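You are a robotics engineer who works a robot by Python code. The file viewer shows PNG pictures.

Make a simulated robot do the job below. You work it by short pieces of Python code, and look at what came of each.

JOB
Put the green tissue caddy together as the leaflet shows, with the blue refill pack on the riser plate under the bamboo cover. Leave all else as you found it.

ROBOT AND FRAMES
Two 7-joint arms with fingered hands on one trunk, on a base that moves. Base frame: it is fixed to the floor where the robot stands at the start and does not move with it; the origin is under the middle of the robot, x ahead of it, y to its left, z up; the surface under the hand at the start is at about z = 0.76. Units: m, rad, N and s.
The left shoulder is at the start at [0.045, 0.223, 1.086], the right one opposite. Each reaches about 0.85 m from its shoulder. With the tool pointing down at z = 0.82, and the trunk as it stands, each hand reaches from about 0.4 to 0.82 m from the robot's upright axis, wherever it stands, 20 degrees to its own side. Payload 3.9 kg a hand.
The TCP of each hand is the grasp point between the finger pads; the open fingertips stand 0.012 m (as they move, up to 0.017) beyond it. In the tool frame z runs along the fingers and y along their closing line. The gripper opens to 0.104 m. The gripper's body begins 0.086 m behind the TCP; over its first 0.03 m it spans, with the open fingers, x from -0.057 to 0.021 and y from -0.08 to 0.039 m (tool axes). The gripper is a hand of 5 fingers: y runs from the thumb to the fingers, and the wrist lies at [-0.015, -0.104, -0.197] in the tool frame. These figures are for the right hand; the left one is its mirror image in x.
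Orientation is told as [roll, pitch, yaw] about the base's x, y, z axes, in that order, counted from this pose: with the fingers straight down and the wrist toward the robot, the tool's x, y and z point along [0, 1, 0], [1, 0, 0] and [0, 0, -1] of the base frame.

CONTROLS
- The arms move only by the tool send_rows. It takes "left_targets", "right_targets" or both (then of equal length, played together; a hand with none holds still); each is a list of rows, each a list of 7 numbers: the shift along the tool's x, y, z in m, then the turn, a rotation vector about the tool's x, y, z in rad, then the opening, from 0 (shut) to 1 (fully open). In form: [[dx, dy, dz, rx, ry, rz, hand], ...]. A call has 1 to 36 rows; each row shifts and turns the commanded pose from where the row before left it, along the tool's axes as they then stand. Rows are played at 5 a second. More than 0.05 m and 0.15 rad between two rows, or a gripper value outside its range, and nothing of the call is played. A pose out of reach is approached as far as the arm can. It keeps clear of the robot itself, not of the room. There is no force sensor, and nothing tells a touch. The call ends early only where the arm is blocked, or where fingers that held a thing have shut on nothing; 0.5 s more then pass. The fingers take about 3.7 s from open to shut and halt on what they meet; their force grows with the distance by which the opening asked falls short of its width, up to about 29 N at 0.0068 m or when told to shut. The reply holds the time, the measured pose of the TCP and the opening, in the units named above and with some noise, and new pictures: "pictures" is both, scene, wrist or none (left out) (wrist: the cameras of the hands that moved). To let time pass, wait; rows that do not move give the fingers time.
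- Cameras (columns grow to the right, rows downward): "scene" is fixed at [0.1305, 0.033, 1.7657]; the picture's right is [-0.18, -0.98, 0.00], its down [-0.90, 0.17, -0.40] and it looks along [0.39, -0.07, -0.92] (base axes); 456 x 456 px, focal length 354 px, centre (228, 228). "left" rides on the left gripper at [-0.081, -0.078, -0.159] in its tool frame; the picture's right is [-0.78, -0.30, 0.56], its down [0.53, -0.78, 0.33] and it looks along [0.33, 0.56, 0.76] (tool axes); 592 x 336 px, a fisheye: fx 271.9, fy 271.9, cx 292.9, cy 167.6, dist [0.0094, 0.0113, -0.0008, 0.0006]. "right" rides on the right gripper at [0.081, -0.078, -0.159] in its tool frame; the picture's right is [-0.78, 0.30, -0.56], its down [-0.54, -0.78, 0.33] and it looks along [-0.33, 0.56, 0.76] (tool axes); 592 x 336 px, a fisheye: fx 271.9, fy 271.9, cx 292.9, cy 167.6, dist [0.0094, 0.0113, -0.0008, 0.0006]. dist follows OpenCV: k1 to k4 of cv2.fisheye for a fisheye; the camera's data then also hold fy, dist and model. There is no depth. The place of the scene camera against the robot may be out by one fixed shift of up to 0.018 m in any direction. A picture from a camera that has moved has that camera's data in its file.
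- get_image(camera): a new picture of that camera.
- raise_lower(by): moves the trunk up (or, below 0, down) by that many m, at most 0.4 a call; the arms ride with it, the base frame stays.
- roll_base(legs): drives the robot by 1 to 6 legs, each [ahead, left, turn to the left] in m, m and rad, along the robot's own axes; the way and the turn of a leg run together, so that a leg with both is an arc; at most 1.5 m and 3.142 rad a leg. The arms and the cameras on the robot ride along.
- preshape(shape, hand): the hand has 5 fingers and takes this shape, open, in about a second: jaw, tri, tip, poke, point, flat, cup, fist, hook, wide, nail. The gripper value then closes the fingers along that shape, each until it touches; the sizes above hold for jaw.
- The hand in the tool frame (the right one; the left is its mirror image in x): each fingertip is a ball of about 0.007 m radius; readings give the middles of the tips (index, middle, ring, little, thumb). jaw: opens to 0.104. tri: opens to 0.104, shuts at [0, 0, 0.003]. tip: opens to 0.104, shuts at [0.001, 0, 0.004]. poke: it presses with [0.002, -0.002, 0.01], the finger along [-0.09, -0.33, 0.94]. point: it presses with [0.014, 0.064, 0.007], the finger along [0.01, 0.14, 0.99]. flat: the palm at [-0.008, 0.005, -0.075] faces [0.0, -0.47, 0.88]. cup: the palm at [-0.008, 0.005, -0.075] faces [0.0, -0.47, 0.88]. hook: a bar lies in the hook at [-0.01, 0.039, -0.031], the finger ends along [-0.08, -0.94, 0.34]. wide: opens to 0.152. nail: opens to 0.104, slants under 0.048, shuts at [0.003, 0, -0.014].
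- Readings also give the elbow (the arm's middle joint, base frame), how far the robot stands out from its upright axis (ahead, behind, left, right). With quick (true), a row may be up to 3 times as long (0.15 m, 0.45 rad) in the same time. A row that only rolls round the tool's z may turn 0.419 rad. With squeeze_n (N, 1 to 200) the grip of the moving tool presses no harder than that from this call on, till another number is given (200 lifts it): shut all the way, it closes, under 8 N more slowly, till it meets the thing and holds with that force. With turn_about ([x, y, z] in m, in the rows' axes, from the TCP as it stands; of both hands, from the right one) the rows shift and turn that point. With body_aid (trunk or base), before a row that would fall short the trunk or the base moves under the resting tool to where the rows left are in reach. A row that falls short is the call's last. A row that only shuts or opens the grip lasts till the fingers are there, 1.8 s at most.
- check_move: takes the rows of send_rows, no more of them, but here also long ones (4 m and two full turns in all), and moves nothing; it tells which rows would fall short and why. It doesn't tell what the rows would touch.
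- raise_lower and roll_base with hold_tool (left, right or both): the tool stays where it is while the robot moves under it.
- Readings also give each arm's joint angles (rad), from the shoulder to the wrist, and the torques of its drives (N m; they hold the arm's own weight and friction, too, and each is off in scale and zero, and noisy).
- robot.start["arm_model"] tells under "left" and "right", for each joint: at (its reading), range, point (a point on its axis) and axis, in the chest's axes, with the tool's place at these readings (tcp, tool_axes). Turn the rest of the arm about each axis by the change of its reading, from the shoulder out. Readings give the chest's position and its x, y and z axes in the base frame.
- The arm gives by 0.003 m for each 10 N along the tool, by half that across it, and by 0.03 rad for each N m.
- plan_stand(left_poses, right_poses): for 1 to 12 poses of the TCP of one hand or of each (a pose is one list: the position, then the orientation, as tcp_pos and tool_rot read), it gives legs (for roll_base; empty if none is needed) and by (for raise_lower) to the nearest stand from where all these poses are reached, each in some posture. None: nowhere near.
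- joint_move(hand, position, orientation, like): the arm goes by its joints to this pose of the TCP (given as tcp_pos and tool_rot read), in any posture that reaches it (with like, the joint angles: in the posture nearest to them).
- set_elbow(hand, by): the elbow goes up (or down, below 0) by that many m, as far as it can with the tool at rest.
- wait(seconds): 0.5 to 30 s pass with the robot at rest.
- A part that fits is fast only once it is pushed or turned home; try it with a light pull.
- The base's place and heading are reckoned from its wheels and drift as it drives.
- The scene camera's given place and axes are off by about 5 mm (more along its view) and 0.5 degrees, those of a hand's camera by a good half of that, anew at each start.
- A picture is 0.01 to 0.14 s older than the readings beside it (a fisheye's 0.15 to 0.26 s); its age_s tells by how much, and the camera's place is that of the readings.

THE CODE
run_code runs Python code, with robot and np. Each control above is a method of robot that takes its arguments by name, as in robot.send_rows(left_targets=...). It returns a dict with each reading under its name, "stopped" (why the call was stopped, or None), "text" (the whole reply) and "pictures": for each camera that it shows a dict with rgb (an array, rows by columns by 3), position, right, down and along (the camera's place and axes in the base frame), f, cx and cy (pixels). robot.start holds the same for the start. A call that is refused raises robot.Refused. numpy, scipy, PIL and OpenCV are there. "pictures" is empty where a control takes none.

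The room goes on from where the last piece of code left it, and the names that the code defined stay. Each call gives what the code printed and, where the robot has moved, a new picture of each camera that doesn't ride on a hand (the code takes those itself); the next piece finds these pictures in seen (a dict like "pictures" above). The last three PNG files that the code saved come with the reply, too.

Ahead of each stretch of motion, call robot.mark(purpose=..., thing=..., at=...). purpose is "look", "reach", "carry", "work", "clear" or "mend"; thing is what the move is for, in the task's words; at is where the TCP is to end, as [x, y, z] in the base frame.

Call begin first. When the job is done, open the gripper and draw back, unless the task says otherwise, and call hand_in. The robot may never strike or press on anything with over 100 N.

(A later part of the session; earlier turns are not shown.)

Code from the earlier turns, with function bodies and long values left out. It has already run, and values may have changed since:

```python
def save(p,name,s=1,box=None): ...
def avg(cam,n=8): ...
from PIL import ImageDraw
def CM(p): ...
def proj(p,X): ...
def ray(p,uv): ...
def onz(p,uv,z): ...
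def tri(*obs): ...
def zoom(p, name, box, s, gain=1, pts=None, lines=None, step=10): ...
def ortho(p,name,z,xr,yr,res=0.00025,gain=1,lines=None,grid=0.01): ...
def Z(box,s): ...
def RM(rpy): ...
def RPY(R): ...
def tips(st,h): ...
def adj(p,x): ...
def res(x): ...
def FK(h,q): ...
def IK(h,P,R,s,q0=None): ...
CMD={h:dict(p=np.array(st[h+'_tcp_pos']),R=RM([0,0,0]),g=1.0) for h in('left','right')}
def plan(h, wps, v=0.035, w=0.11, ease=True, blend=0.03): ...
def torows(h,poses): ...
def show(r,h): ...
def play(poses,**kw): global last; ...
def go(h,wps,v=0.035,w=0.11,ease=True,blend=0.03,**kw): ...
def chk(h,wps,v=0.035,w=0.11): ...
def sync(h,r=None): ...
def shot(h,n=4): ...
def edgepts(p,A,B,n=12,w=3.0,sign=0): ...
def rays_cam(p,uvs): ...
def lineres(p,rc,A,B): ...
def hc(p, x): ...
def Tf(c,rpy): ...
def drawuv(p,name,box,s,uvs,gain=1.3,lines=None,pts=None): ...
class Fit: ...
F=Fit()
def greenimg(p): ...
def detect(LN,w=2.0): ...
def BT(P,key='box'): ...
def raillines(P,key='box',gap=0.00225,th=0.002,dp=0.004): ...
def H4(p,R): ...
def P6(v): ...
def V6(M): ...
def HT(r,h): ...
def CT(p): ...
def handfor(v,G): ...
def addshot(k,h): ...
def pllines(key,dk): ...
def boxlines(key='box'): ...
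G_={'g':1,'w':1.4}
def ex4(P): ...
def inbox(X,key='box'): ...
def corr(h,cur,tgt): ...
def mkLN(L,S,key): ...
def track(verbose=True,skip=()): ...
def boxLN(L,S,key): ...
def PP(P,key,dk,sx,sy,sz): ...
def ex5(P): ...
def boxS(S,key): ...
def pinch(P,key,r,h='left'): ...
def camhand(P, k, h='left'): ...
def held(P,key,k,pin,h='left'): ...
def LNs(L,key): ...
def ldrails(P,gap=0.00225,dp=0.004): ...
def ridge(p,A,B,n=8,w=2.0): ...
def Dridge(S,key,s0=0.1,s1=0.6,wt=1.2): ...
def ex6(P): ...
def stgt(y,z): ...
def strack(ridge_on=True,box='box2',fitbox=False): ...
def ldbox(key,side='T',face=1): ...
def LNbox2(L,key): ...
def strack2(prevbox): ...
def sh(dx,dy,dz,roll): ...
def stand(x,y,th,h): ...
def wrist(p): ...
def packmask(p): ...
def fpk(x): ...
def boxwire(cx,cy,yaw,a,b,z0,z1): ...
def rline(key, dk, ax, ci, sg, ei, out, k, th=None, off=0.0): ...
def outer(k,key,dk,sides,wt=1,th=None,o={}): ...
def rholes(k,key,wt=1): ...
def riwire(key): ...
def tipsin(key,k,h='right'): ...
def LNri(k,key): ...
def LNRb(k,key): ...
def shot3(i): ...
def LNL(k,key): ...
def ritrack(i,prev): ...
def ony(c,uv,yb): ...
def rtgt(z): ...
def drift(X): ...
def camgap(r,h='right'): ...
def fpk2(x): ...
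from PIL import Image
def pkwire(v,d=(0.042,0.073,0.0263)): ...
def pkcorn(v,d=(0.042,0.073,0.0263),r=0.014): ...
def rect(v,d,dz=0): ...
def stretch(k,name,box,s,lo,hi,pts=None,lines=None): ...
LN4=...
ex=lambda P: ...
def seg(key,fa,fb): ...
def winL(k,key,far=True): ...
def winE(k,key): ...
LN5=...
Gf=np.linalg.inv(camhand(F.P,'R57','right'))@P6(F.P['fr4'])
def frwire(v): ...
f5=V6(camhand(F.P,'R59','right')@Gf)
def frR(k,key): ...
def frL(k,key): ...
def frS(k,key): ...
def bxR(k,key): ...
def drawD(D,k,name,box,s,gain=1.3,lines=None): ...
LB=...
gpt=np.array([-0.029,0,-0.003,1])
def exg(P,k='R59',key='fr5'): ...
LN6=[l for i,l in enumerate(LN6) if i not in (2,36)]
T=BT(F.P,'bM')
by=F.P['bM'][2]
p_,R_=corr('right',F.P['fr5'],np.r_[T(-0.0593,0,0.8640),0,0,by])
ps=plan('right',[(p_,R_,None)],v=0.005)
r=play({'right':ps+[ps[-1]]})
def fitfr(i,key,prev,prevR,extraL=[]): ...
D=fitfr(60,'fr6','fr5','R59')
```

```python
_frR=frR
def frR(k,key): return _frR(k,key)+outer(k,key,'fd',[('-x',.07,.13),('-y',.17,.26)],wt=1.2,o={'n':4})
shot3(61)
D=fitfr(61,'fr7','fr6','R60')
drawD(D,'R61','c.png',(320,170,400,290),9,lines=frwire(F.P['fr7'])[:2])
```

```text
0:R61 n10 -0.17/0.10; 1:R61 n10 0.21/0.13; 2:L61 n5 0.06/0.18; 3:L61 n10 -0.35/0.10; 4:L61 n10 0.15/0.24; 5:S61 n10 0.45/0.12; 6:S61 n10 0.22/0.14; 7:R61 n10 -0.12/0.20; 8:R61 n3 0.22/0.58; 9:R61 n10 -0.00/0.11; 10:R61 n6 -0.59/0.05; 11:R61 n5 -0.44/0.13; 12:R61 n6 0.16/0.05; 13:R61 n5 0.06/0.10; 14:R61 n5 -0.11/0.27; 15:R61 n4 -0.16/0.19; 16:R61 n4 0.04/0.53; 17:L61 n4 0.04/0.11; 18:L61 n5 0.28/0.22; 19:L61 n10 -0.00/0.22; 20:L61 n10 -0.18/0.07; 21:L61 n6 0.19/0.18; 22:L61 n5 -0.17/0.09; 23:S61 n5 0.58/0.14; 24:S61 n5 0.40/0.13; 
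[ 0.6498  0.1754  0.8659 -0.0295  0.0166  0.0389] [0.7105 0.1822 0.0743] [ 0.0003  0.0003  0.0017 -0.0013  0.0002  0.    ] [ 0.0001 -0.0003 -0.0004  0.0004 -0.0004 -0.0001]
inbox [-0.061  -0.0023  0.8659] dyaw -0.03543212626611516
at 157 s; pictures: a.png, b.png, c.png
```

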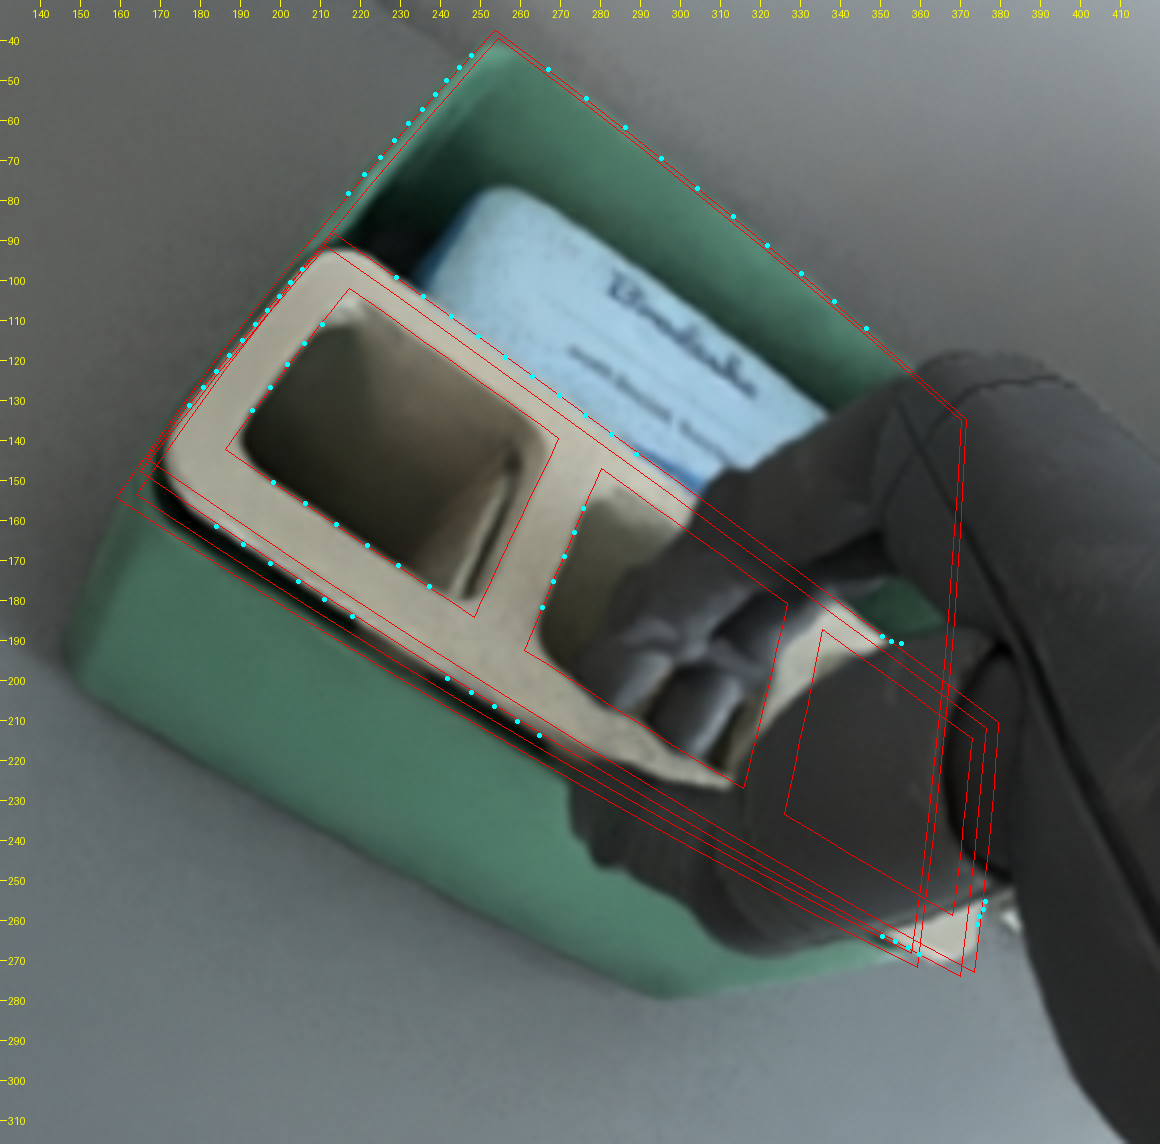

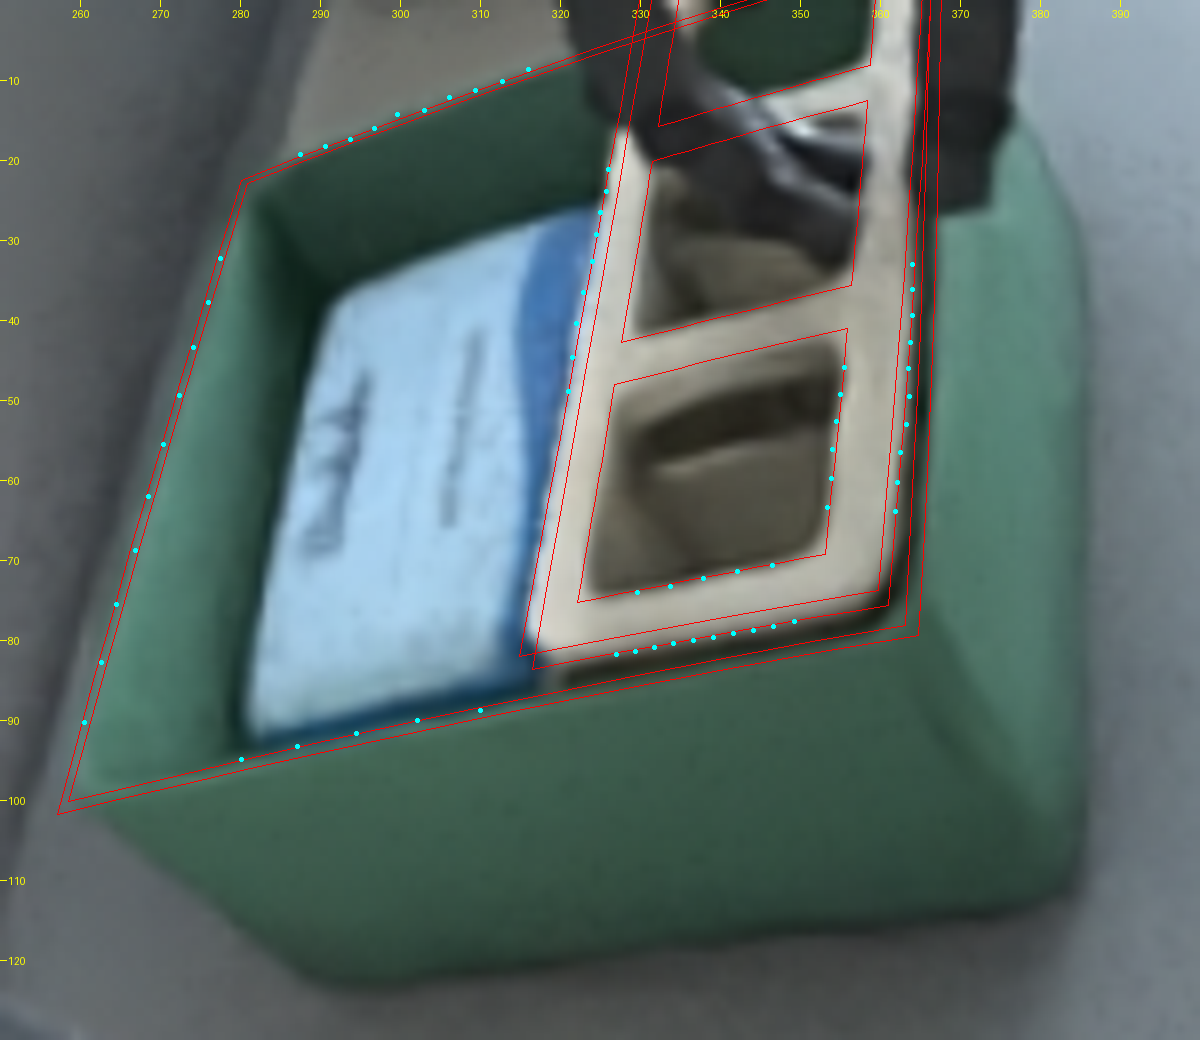

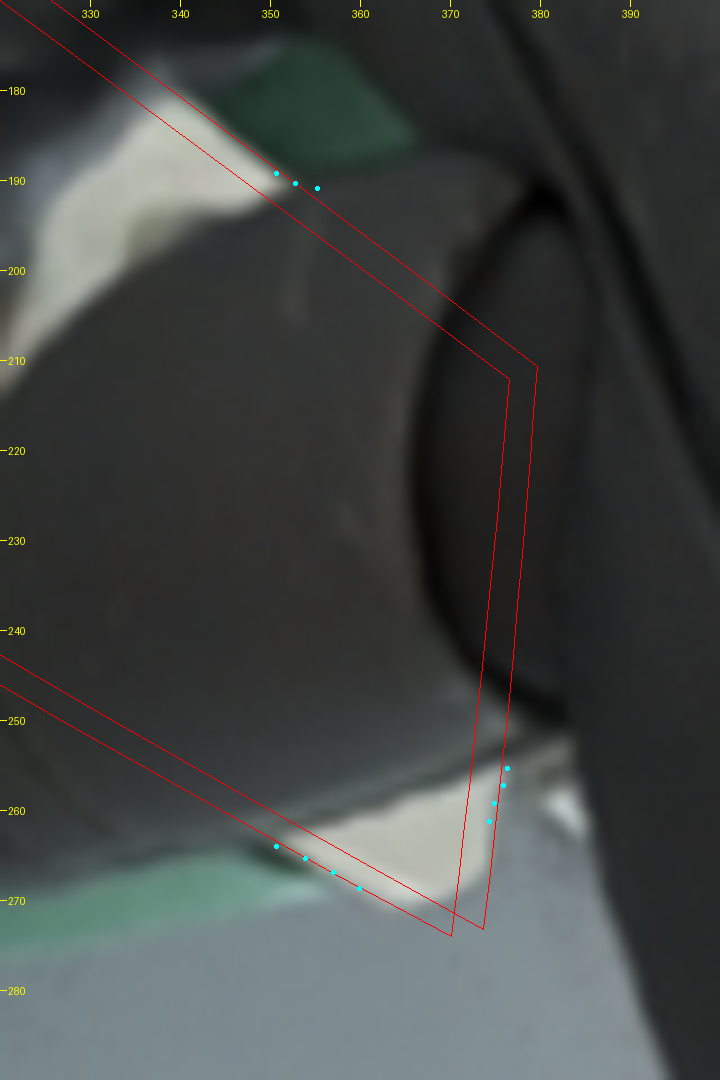

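```python
def frR2(k,key): return outer(k,key,'fd',[('+x',.62,.9),('+y',.2,.8)])+outer(k,key,'fd',[('+x',.235,.29),('-x',.07,.11),('-y',.16,.22)],wt=1.3,o={'n':4})+winL(k,key,far=False)+winE(k,key)
def inhand(k,G0,bias=None,sig=0.0004):
    Hh=camhand(F.P,k,'right'); F.add('tmpf',V6(Hh@G0),[.005,.005,.005,.1,.1,.1])
    for w in (3,1.5,1.5):
        D=detect(frR2(k,'tmpf'),w); F.solve(mkres(D,extra=lambda P:(np.linalg.inv(Hh)@P6(P['tmpf'])@gpt-Gf@gpt)[:3]/sig),['tmpf'])
    report(D); return np.linalg.inv(Hh)@P6(F.P['tmpf'])
Gs={k:inhand(k,Gf) for k in ['R57','R58','R59','R60','R61']}
for k in Gs:
    d=np.linalg.inv(Gs['R57'])@Gs[k]; print(k,V6(d),'abs',V6(camhand(F.P,k,'right')@Gf@d))
```

```text
0:R57 n10 0.19/0.11; 1:R57 n10 -0.05/0.15; 2:R57 n4 -0.41/0.26; 3:R57 n3 0.32/0.17; 4:R57 n1 0.44/0.00; 5:R57 n6 -0.24/0.13; 6:R57 n5 0.05/0.24; 7:R57 n5 0.05/0.51; 
0:R58 n10 0.13/0.18; 1:R58 n10 0.01/0.16; 2:R58 n4 -0.25/0.29; 3:R58 n3 0.26/0.14; 4:R58 n1 0.19/0.00; 5:R58 n6 -0.17/0.18; 6:R58 n5 -0.06/0.18; 7:R58 n5 0.03/0.51; 
0:R59 n10 0.08/0.45; 1:R59 n10 -0.11/0.14; 2:R59 n4 -0.13/0.07; 3:R59 n4 -0.27/0.31; 4:R59 n4 0.12/0.14; 5:R59 n6 -0.07/0.10; 6:R59 n5 -0.06/0.24; 7:R59 n5 -0.10/0.27; 
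0:R60 n10 -0.03/0.18; 1:R60 n10 0.04/0.07; 2:R60 n4 0.04/0.16; 3:R60 n4 -0.09/0.08; 4:R60 n4 0.05/0.37; 5:R60 n6 0.00/0.07; 6:R60 n5 -0.15/0.10; 7:R60 n5 -0.19/0.18; 
0:R61 n10 -0.04/0.19; 1:R61 n10 0.02/0.09; 2:R61 n4 0.05/0.18; 3:R61 n4 -0.11/0.05; 4:R61 n4 0.04/0.34; 5:R61 n6 0.00/0.07; 6:R61 n5 -0.14/0.13; 7:R61 n5 -0.14/0.31; 
R57 [-0.  0. -0.  0.  0.  0.] abs [ 0.507  -0.3451  0.791  -0.0004  0.002   0.0713]
R58 [ 0.0001  0.0001 -0.0005  0.0086  0.0175  0.0022] abs [ 0.5091 -0.3431  0.8024  0.0098  0.0189  0.0756]
R59 [-0.0005  0.0001 -0.0004  0.001   0.0094 -0.0138] abs [0.6538 0.1778 0.8767 0.003  0.0091 0.074 ]
R60 [ 0.     -0.0007 -0.001  -0.0142  0.0314 -0.0352] abs [ 0.6499  0.1754  0.8659 -0.0239  0.015   0.0446]
R61 [ 0.     -0.0007 -0.001  -0.0141  0.0308 -0.0356] abs [ 0.6499  0.1753  0.866  -0.0239  0.0147  0.0443]
at 157 s; pictures: none, as the robot has not moved
```

```python
cur=np.array([0.6499,0.1754,0.8659,-0.024,0.016,0.044])
p_,R_=corr('right',cur,np.r_[T(-0.0588,0,0.8612),0,0,by]); print(p_,RPY(R_),CMD['right']['p'])
ps=plan('right',[(p_,R_,None)],v=0.004)
r=play({'right':ps+[ps[-1]]}); print(r['right_fingertips'])
shot3(62)
def frR(k,key): return frR2(k,key)
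D=fitfr(62,'fr8','fr7','R61')
Gs['R62']=inhand('R62',Gs['R61']); d=np.linalg.inv(Gs['R57'])@Gs['R62']; v=V6(camhand(F.P,'R62','right')@Gf@d); print(V6(d),'abs',v,inbox(v[:3],'b62'))
zoom(cam(F.P,'R62'),'c.png',(130,30,420,316),4,gain=1.3)
```

```text
[0.6238 0.1773 0.864 ] [ 0.0166 -0.1226  0.1018] [0.622  0.1758 0.8691]
right t 157.4 stop None pos [0.6225, 0.1762, 0.8622] rot [0.015, -0.119, 0.099] w 0.0069 | err mm [-1.3 -1.1 -1.8] tq [14.52, 0.4, 5.78, 0.75, -1.52, -0.2, 0.11]
[[0.0081, 0.0098, 0.0048], [-0.0082, 0.01, 0.0041], [-0.0251, -0.0052, -0.0654], [-0.037, -0.0069, -0.0707], [0.0, -0.0111, 0.0033]]
0:R62 n10 -0.07/0.14; 1:R62 n10 0.12/0.18; 2:L62 n5 -0.08/0.20; 3:L62 n10 -0.05/0.11; 4:L62 n10 0.15/0.16; 5:S62 n10 0.44/0.08; 6:S62 n10 0.21/0.12; 7:R62 n10 -0.13/0.27; 8:R62 n10 -0.09/0.10; 9:R62 n4 0.14/0.28; 10:R62 n4 -0.07/0.18; 11:R62 n4 -0.08/0.11; 12:R62 n6 0.06/0.12; 13:R62 n5 0.21/0.08; 14:R62 n4 -0.10/0.13; 15:L62 n4 0.04/0.47; 16:L62 n5 0.09/0.15; 17:L62 n10 0.03/0.13; 18:L62 n10 0.54/0.21; 19:L62 n6 -0.13/0.12; 20:L62 n5 -0.46/0.14; 21:S62 n5 0.51/0.09; 22:S62 n4 0.11/0.07; 
[0.6517 0.1783 0.8604 0.0013 0.0016 0.0771] [0.7106 0.182  0.0744] [-0.0005  0.0009  0.0007 -0.0014 -0.0003 -0.0001] [-0.0004 -0.0002  0.0001 -0.0002 -0.0005 -0.0002]
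inbox [-0.059   0.0006  0.8604] dyaw 0.002730957934581363
0:R62 n10 -0.14/0.26; 1:R62 n10 -0.09/0.06; 2:R62 n4 0.21/0.27; 3:R62 n4 -0.18/0.18; 4:R62 n4 0.03/0.12; 5:R62 n6 0.03/0.12; 6:R62 n5 0.04/0.07; 7:R62 n4 -0.18/0.16; 
[-0.     -0.0005 -0.0009 -0.0109  0.0282 -0.0293] abs [ 0.6517  0.1782  0.8607  0.0036 -0.0027  0.0816] [-0.059   0.0006  0.8607]
at 158 s; pictures: scene, a.png, b.png, c.png
```

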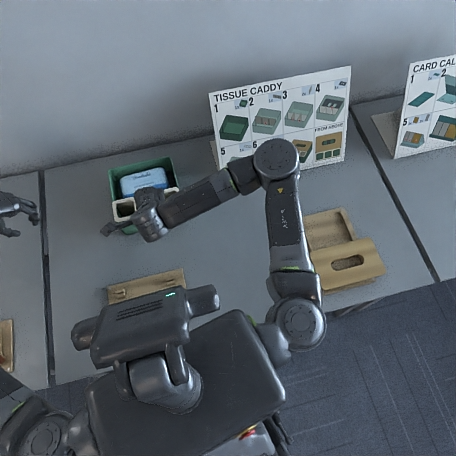

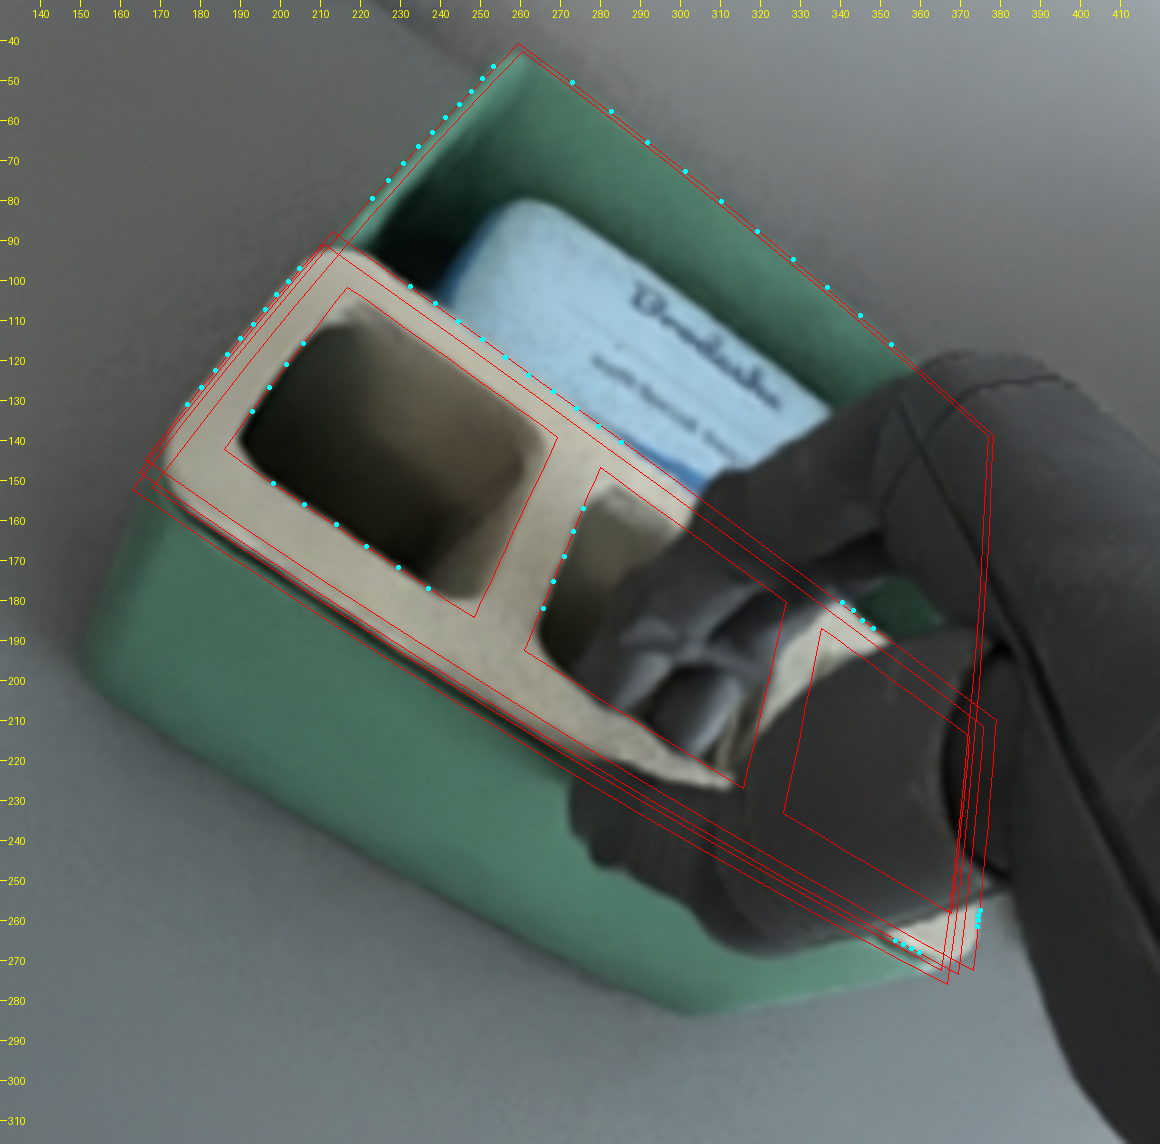

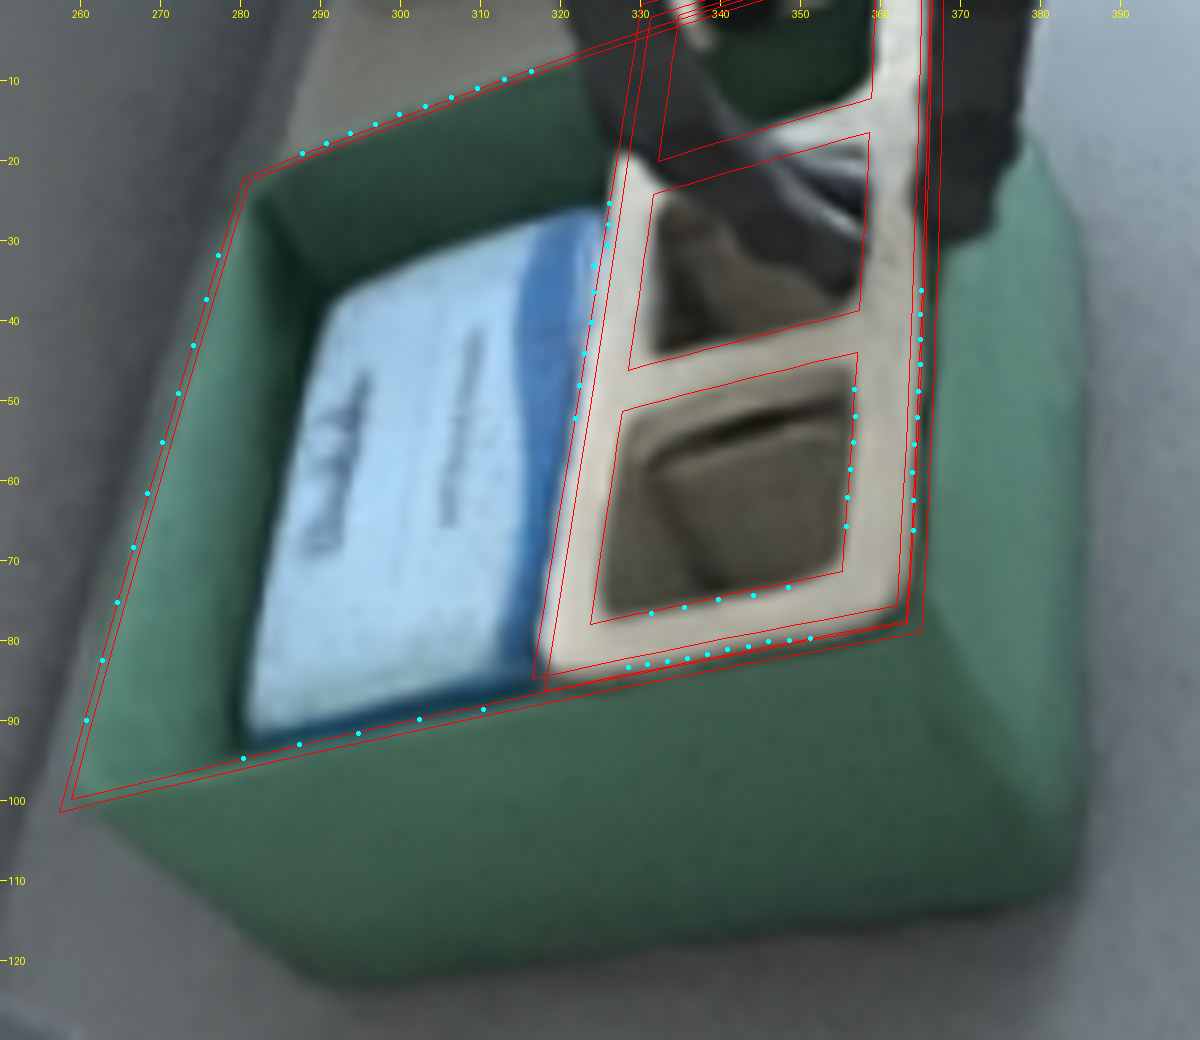

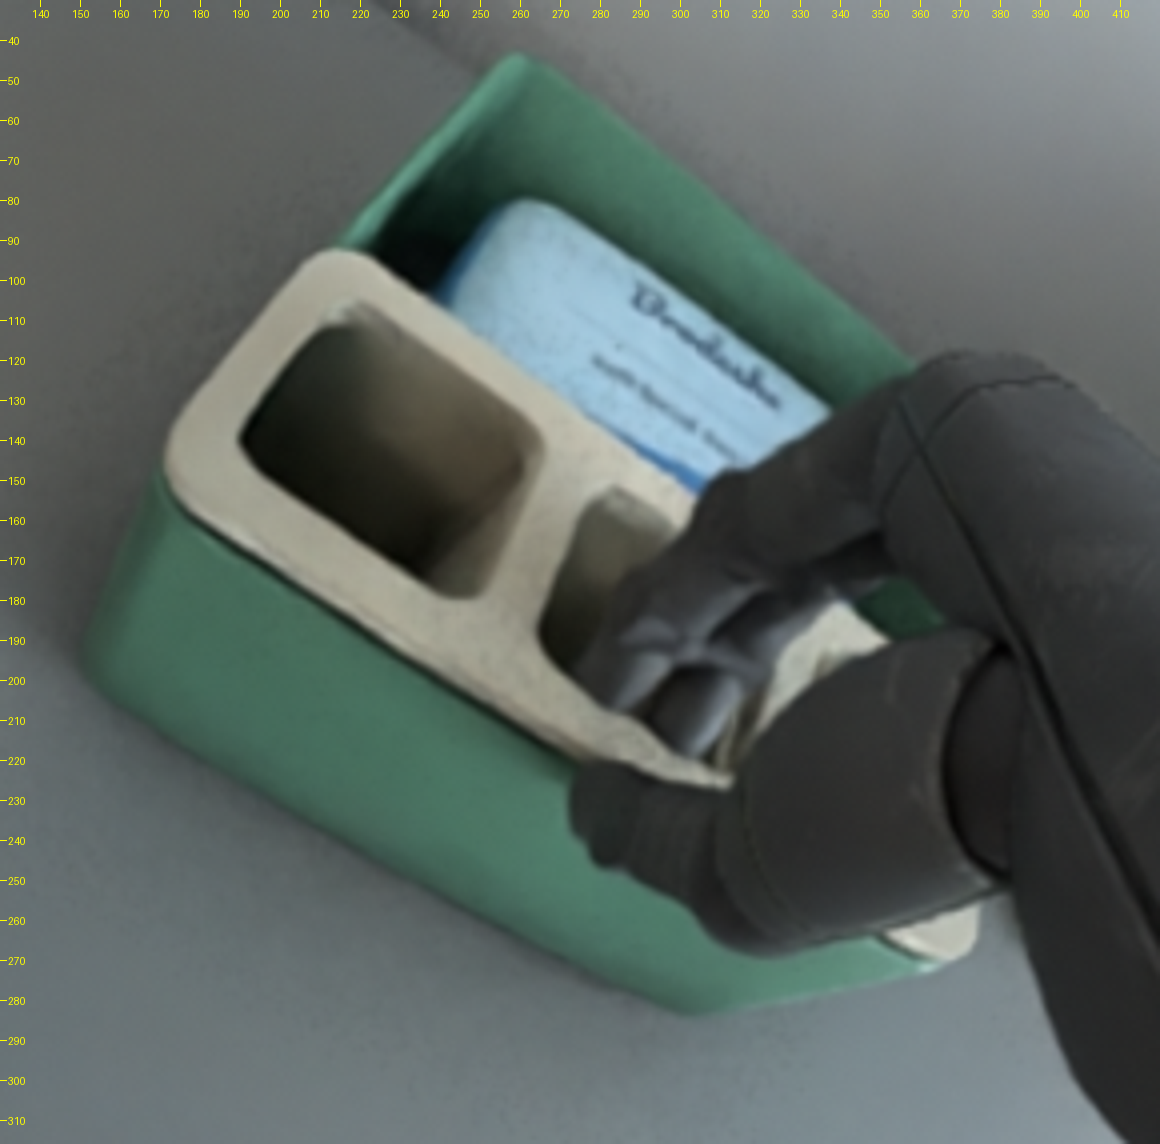

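```python
cur=np.array([0.6517,0.1782,0.8605,0.002,0.0,0.078])
p_,R_=corr('right',cur,np.r_[T(-0.0593,0,0.8555),0,0,by]); print(p_,RPY(R_),CMD['right']['p'])
ps=[(p_+[0,0,0.0038],R_,0.0),(p_+[0,0,0.0018],R_,0.0),(p_,R_,0.0),(p_,R_,0.0)]
r=play({'right':ps}); print(r['right_fingertips'])
shot3(63)
D=fitfr(63,'fr9','fr8','R62')
Gs['R63']=inhand('R63',Gs['R62']); d=np.linalg.inv(Gs['R57'])@Gs['R63']; v=V6(camhand(F.P,'R63','right')@Gf@d); print(V6(d),'abs',v,inbox(v[:3],'b63'))
zoom(cam(F.P,'R63'),'a.png',(130,30,420,316),4,gain=1.3)
zoom(cam(F.P,'L63'),'c.png',(250,0,400,130),8,gain=1.3)
```

```text
[0.6234 0.177  0.859 ] [ 0.0146 -0.1226  0.0985] [0.6238 0.1773 0.864 ]
right t 158.4 stop None pos [0.6218, 0.177, 0.8615] rot [0.02, -0.122, 0.1] w 0.0069 | err mm [-1.6  0.   2.5] tq [11.77, 0.32, 4.21, -0.18, -0.69, -0.23, 0.11]
[[0.0081, 0.0098, 0.0048], [-0.0082, 0.01, 0.0041], [-0.0251, -0.0052, -0.0654], [-0.037, -0.0069, -0.0707], [0.0, -0.0111, 0.0033]]
0:R63 n10 -0.20/0.17; 1:R63 n10 0.23/0.17; 2:L63 n5 0.06/0.21; 3:L63 n10 -0.11/0.11; 4:L63 n10 0.13/0.27; 5:S63 n10 0.49/0.10; 6:S63 n10 0.18/0.12; 7:R63 n10 -0.22/0.36; 8:R63 n10 -0.12/0.15; 9:R63 n4 0.25/0.15; 10:R63 n4 -0.19/0.16; 11:R63 n4 -0.01/0.08; 12:R63 n6 0.03/0.11; 13:R63 n5 0.34/0.08; 14:R63 n5 -0.02/0.42; 15:L63 n4 0.02/0.24; 16:L63 n5 0.12/0.13; 17:L63 n10 0.49/0.19; 18:L63 n10 0.03/0.15; 19:L63 n6 0.05/0.20; 20:L63 n5 -0.39/0.09; 21:S63 n5 0.80/0.09; 22:S63 n4 0.36/0.11; 
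[ 0.6506  0.1788  0.8602 -0.0098 -0.0013  0.0713] [0.7107 0.1822 0.0743] [-0.0002  0.0008  0.0018 -0.0018 -0.0003  0.0001] [ 0.0008 -0.0005 -0.0004  0.0006  0.0011  0.0005]
inbox [-0.0601  0.001   0.8602] dyaw -0.0030198030704549628
0:R63 n10 -0.21/0.36; 1:R63 n10 -0.15/0.15; 2:R63 n4 0.26/0.15; 3:R63 n4 -0.20/0.13; 4:R63 n4 0.04/0.08; 5:R63 n6 0.12/0.13; 6:R63 n5 0.15/0.08; 7:R63 n5 -0.09/0.44; 
[ 0.     -0.0007 -0.0007 -0.024   0.0252 -0.0358] abs [ 0.6506  0.1787  0.8605 -0.0086 -0.0071  0.075 ] [-0.0602  0.0009  0.8605]
at 158 s; pictures: scene, b.png, a.png, c.png
```

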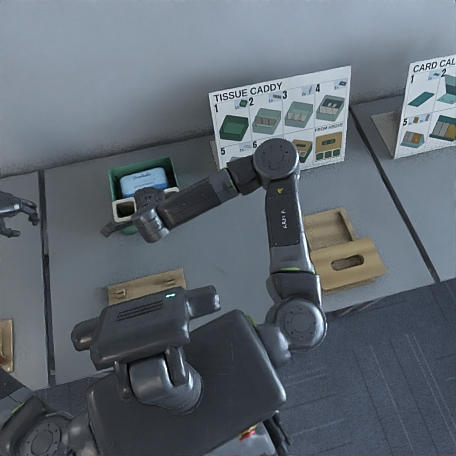

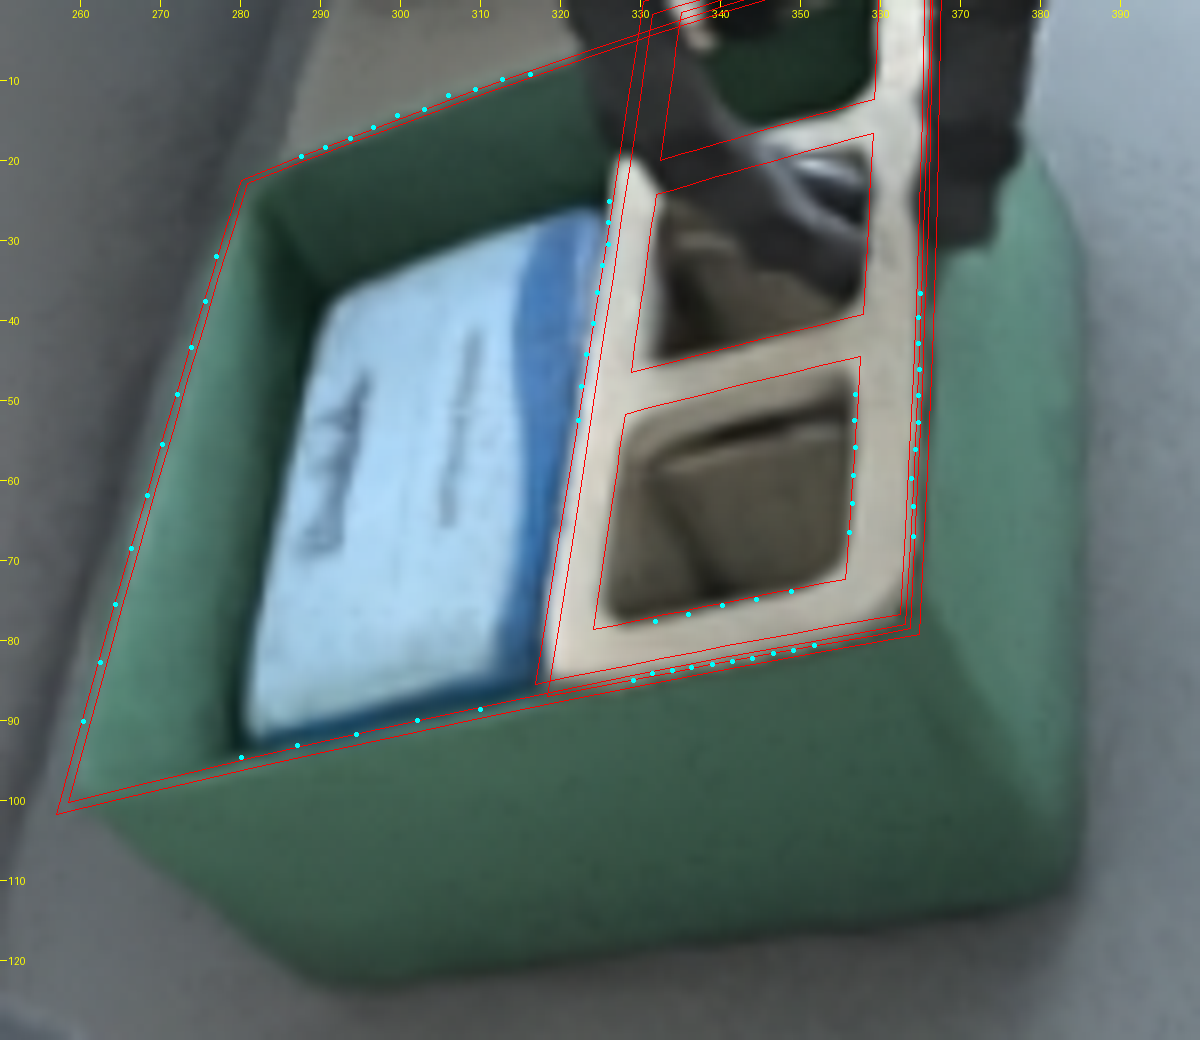

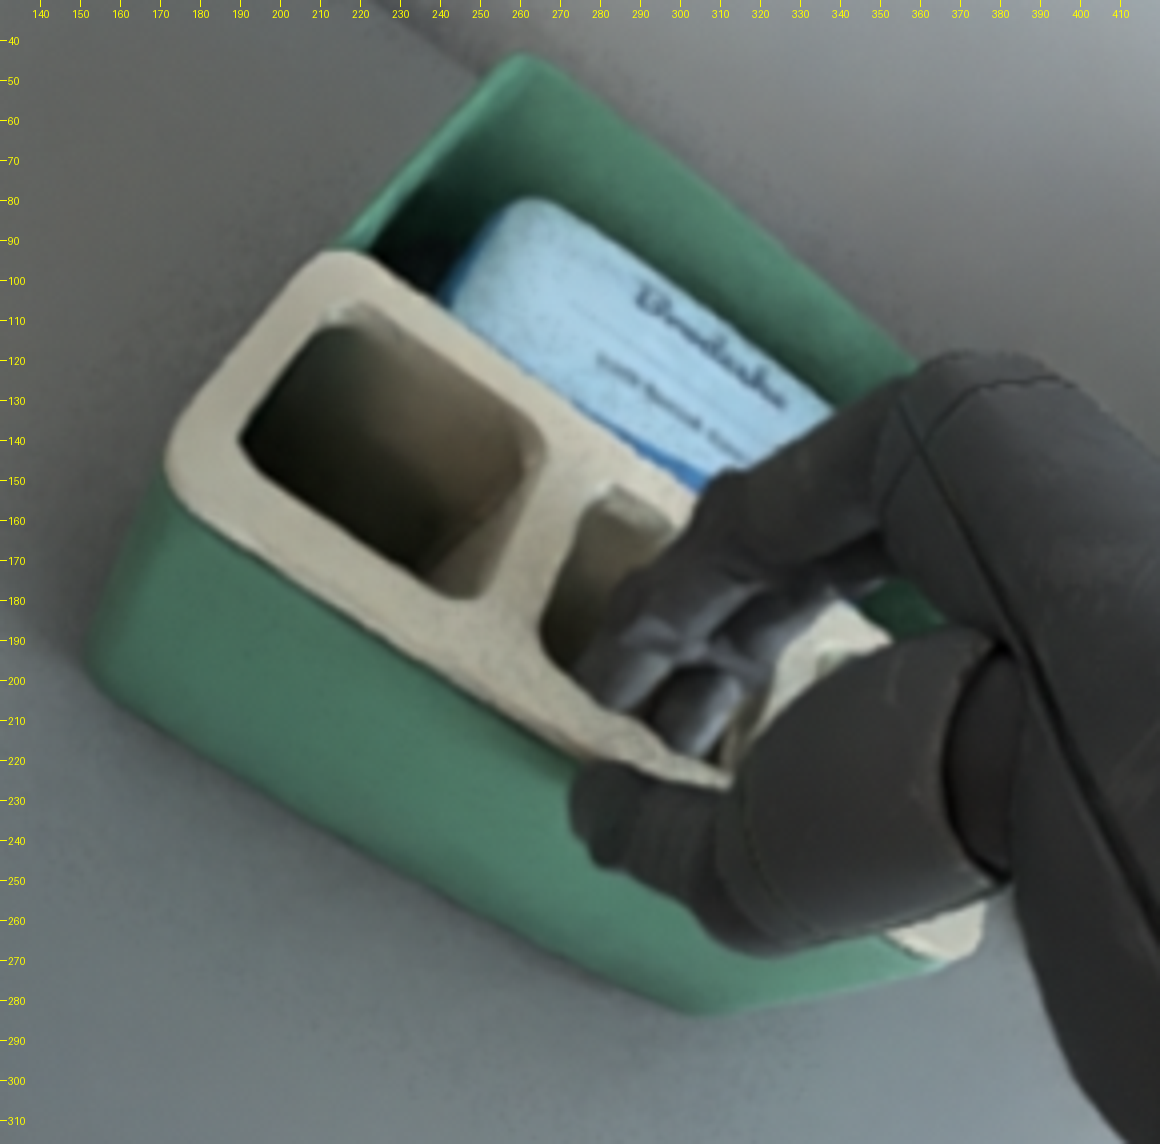

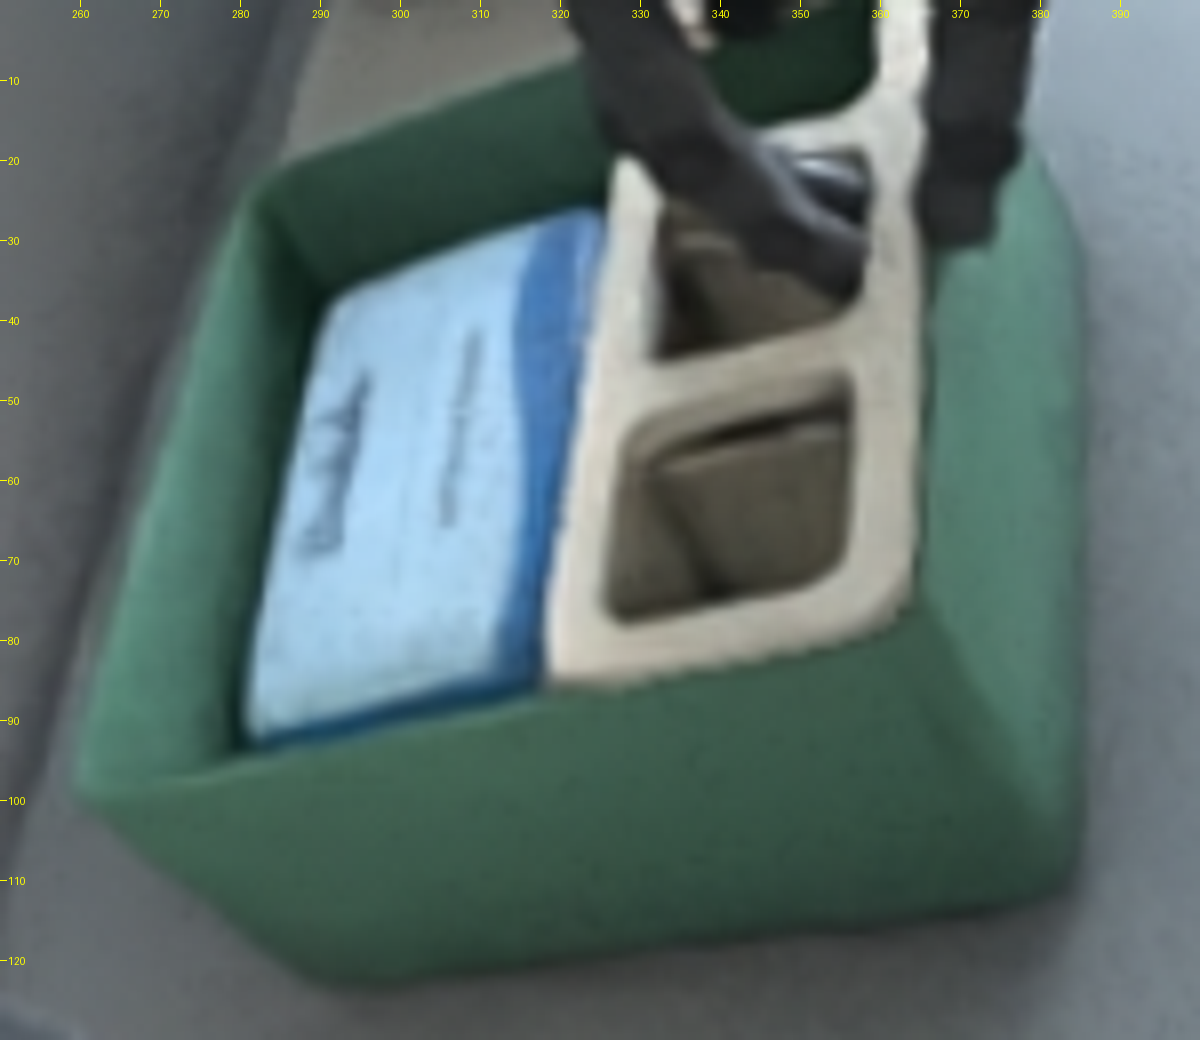

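```python
p=CMD['right']; dv=T(0.002,-0.0007,0.0035)-T(0,0,0)
r=play({'right':[(p['p']+[0,0,0.003],p['R'],0.0),(p['p']+dv,p['R'],0.0),(p['p']+dv,p['R'],0.0)]})
shot3(64)
D=fitfr(64,'fr10','fr9','R63')
Gs['R64']=inhand('R64',Gs['R63']); d=np.linalg.inv(Gs['R57'])@Gs['R64']; v=V6(camhand(F.P,'R64','right')@Gf@d); print(V6(d),'abs',v,inbox(v[:3],'b64'))
zoom(cam(F.P,'R64'),'a.png',(130,30,420,316),4,gain=1.3)
```

```text
right t 159.3 stop None pos [0.6247, 0.1757, 0.8612] rot [0.016, -0.119, 0.098] w 0.0069 | err mm [-0.8 -0.7 -1.3] tq [13.32, 0.12, 5.06, 0.05, -1.48, -0.39, 0.18]
0:R64 n10 -0.09/0.12; 1:R64 n10 0.31/0.16; 2:L64 n5 0.13/0.12; 3:L64 n10 0.11/0.24; 4:L64 n10 -0.08/0.25; 5:S64 n10 0.55/0.06; 6:S64 n10 0.51/0.11; 7:R64 n10 -0.15/0.33; 8:R64 n10 -0.17/0.13; 9:R64 n4 0.11/0.25; 10:R64 n4 -0.10/0.14; 11:R64 n4 -0.04/0.19; 12:R64 n6 -0.05/0.18; 13:R64 n5 0.25/0.12; 14:R64 n5 0.03/0.37; 15:L64 n4 -0.04/0.08; 16:L64 n5 0.08/0.11; 17:L64 n10 0.27/0.14; 18:L64 n10 0.55/0.27; 19:L64 n6 0.01/0.18; 20:L64 n5 -0.48/0.13; 21:S64 n5 0.72/0.09; 22:S64 n4 0.44/0.05; 
[ 0.6519  0.1778  0.8602 -0.0071  0.0023  0.0738] [0.7111 0.1821 0.0744] [-0.0008  0.0012  0.0015 -0.0022 -0.0009 -0.0002] [ 0.0009 -0.0003 -0.0003  0.0006  0.0017  0.0006]
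inbox [-0.0594  0.0001  0.8602] dyaw -0.0006324220287529103
0:R64 n10 -0.15/0.32; 1:R64 n10 -0.17/0.12; 2:R64 n4 0.16/0.20; 3:R64 n4 -0.19/0.11; 4:R64 n4 0.06/0.16; 5:R64 n6 0.01/0.20; 6:R64 n5 0.08/0.13; 7:R64 n5 -0.03/0.38; 
[-0.0001 -0.0005 -0.0009 -0.0215  0.0265 -0.0321] abs [ 0.6518  0.1777  0.8604 -0.0047 -0.0024  0.0786] [-0.0594  0.      0.8604]
at 159 s; pictures: scene, b.png, a.png
```

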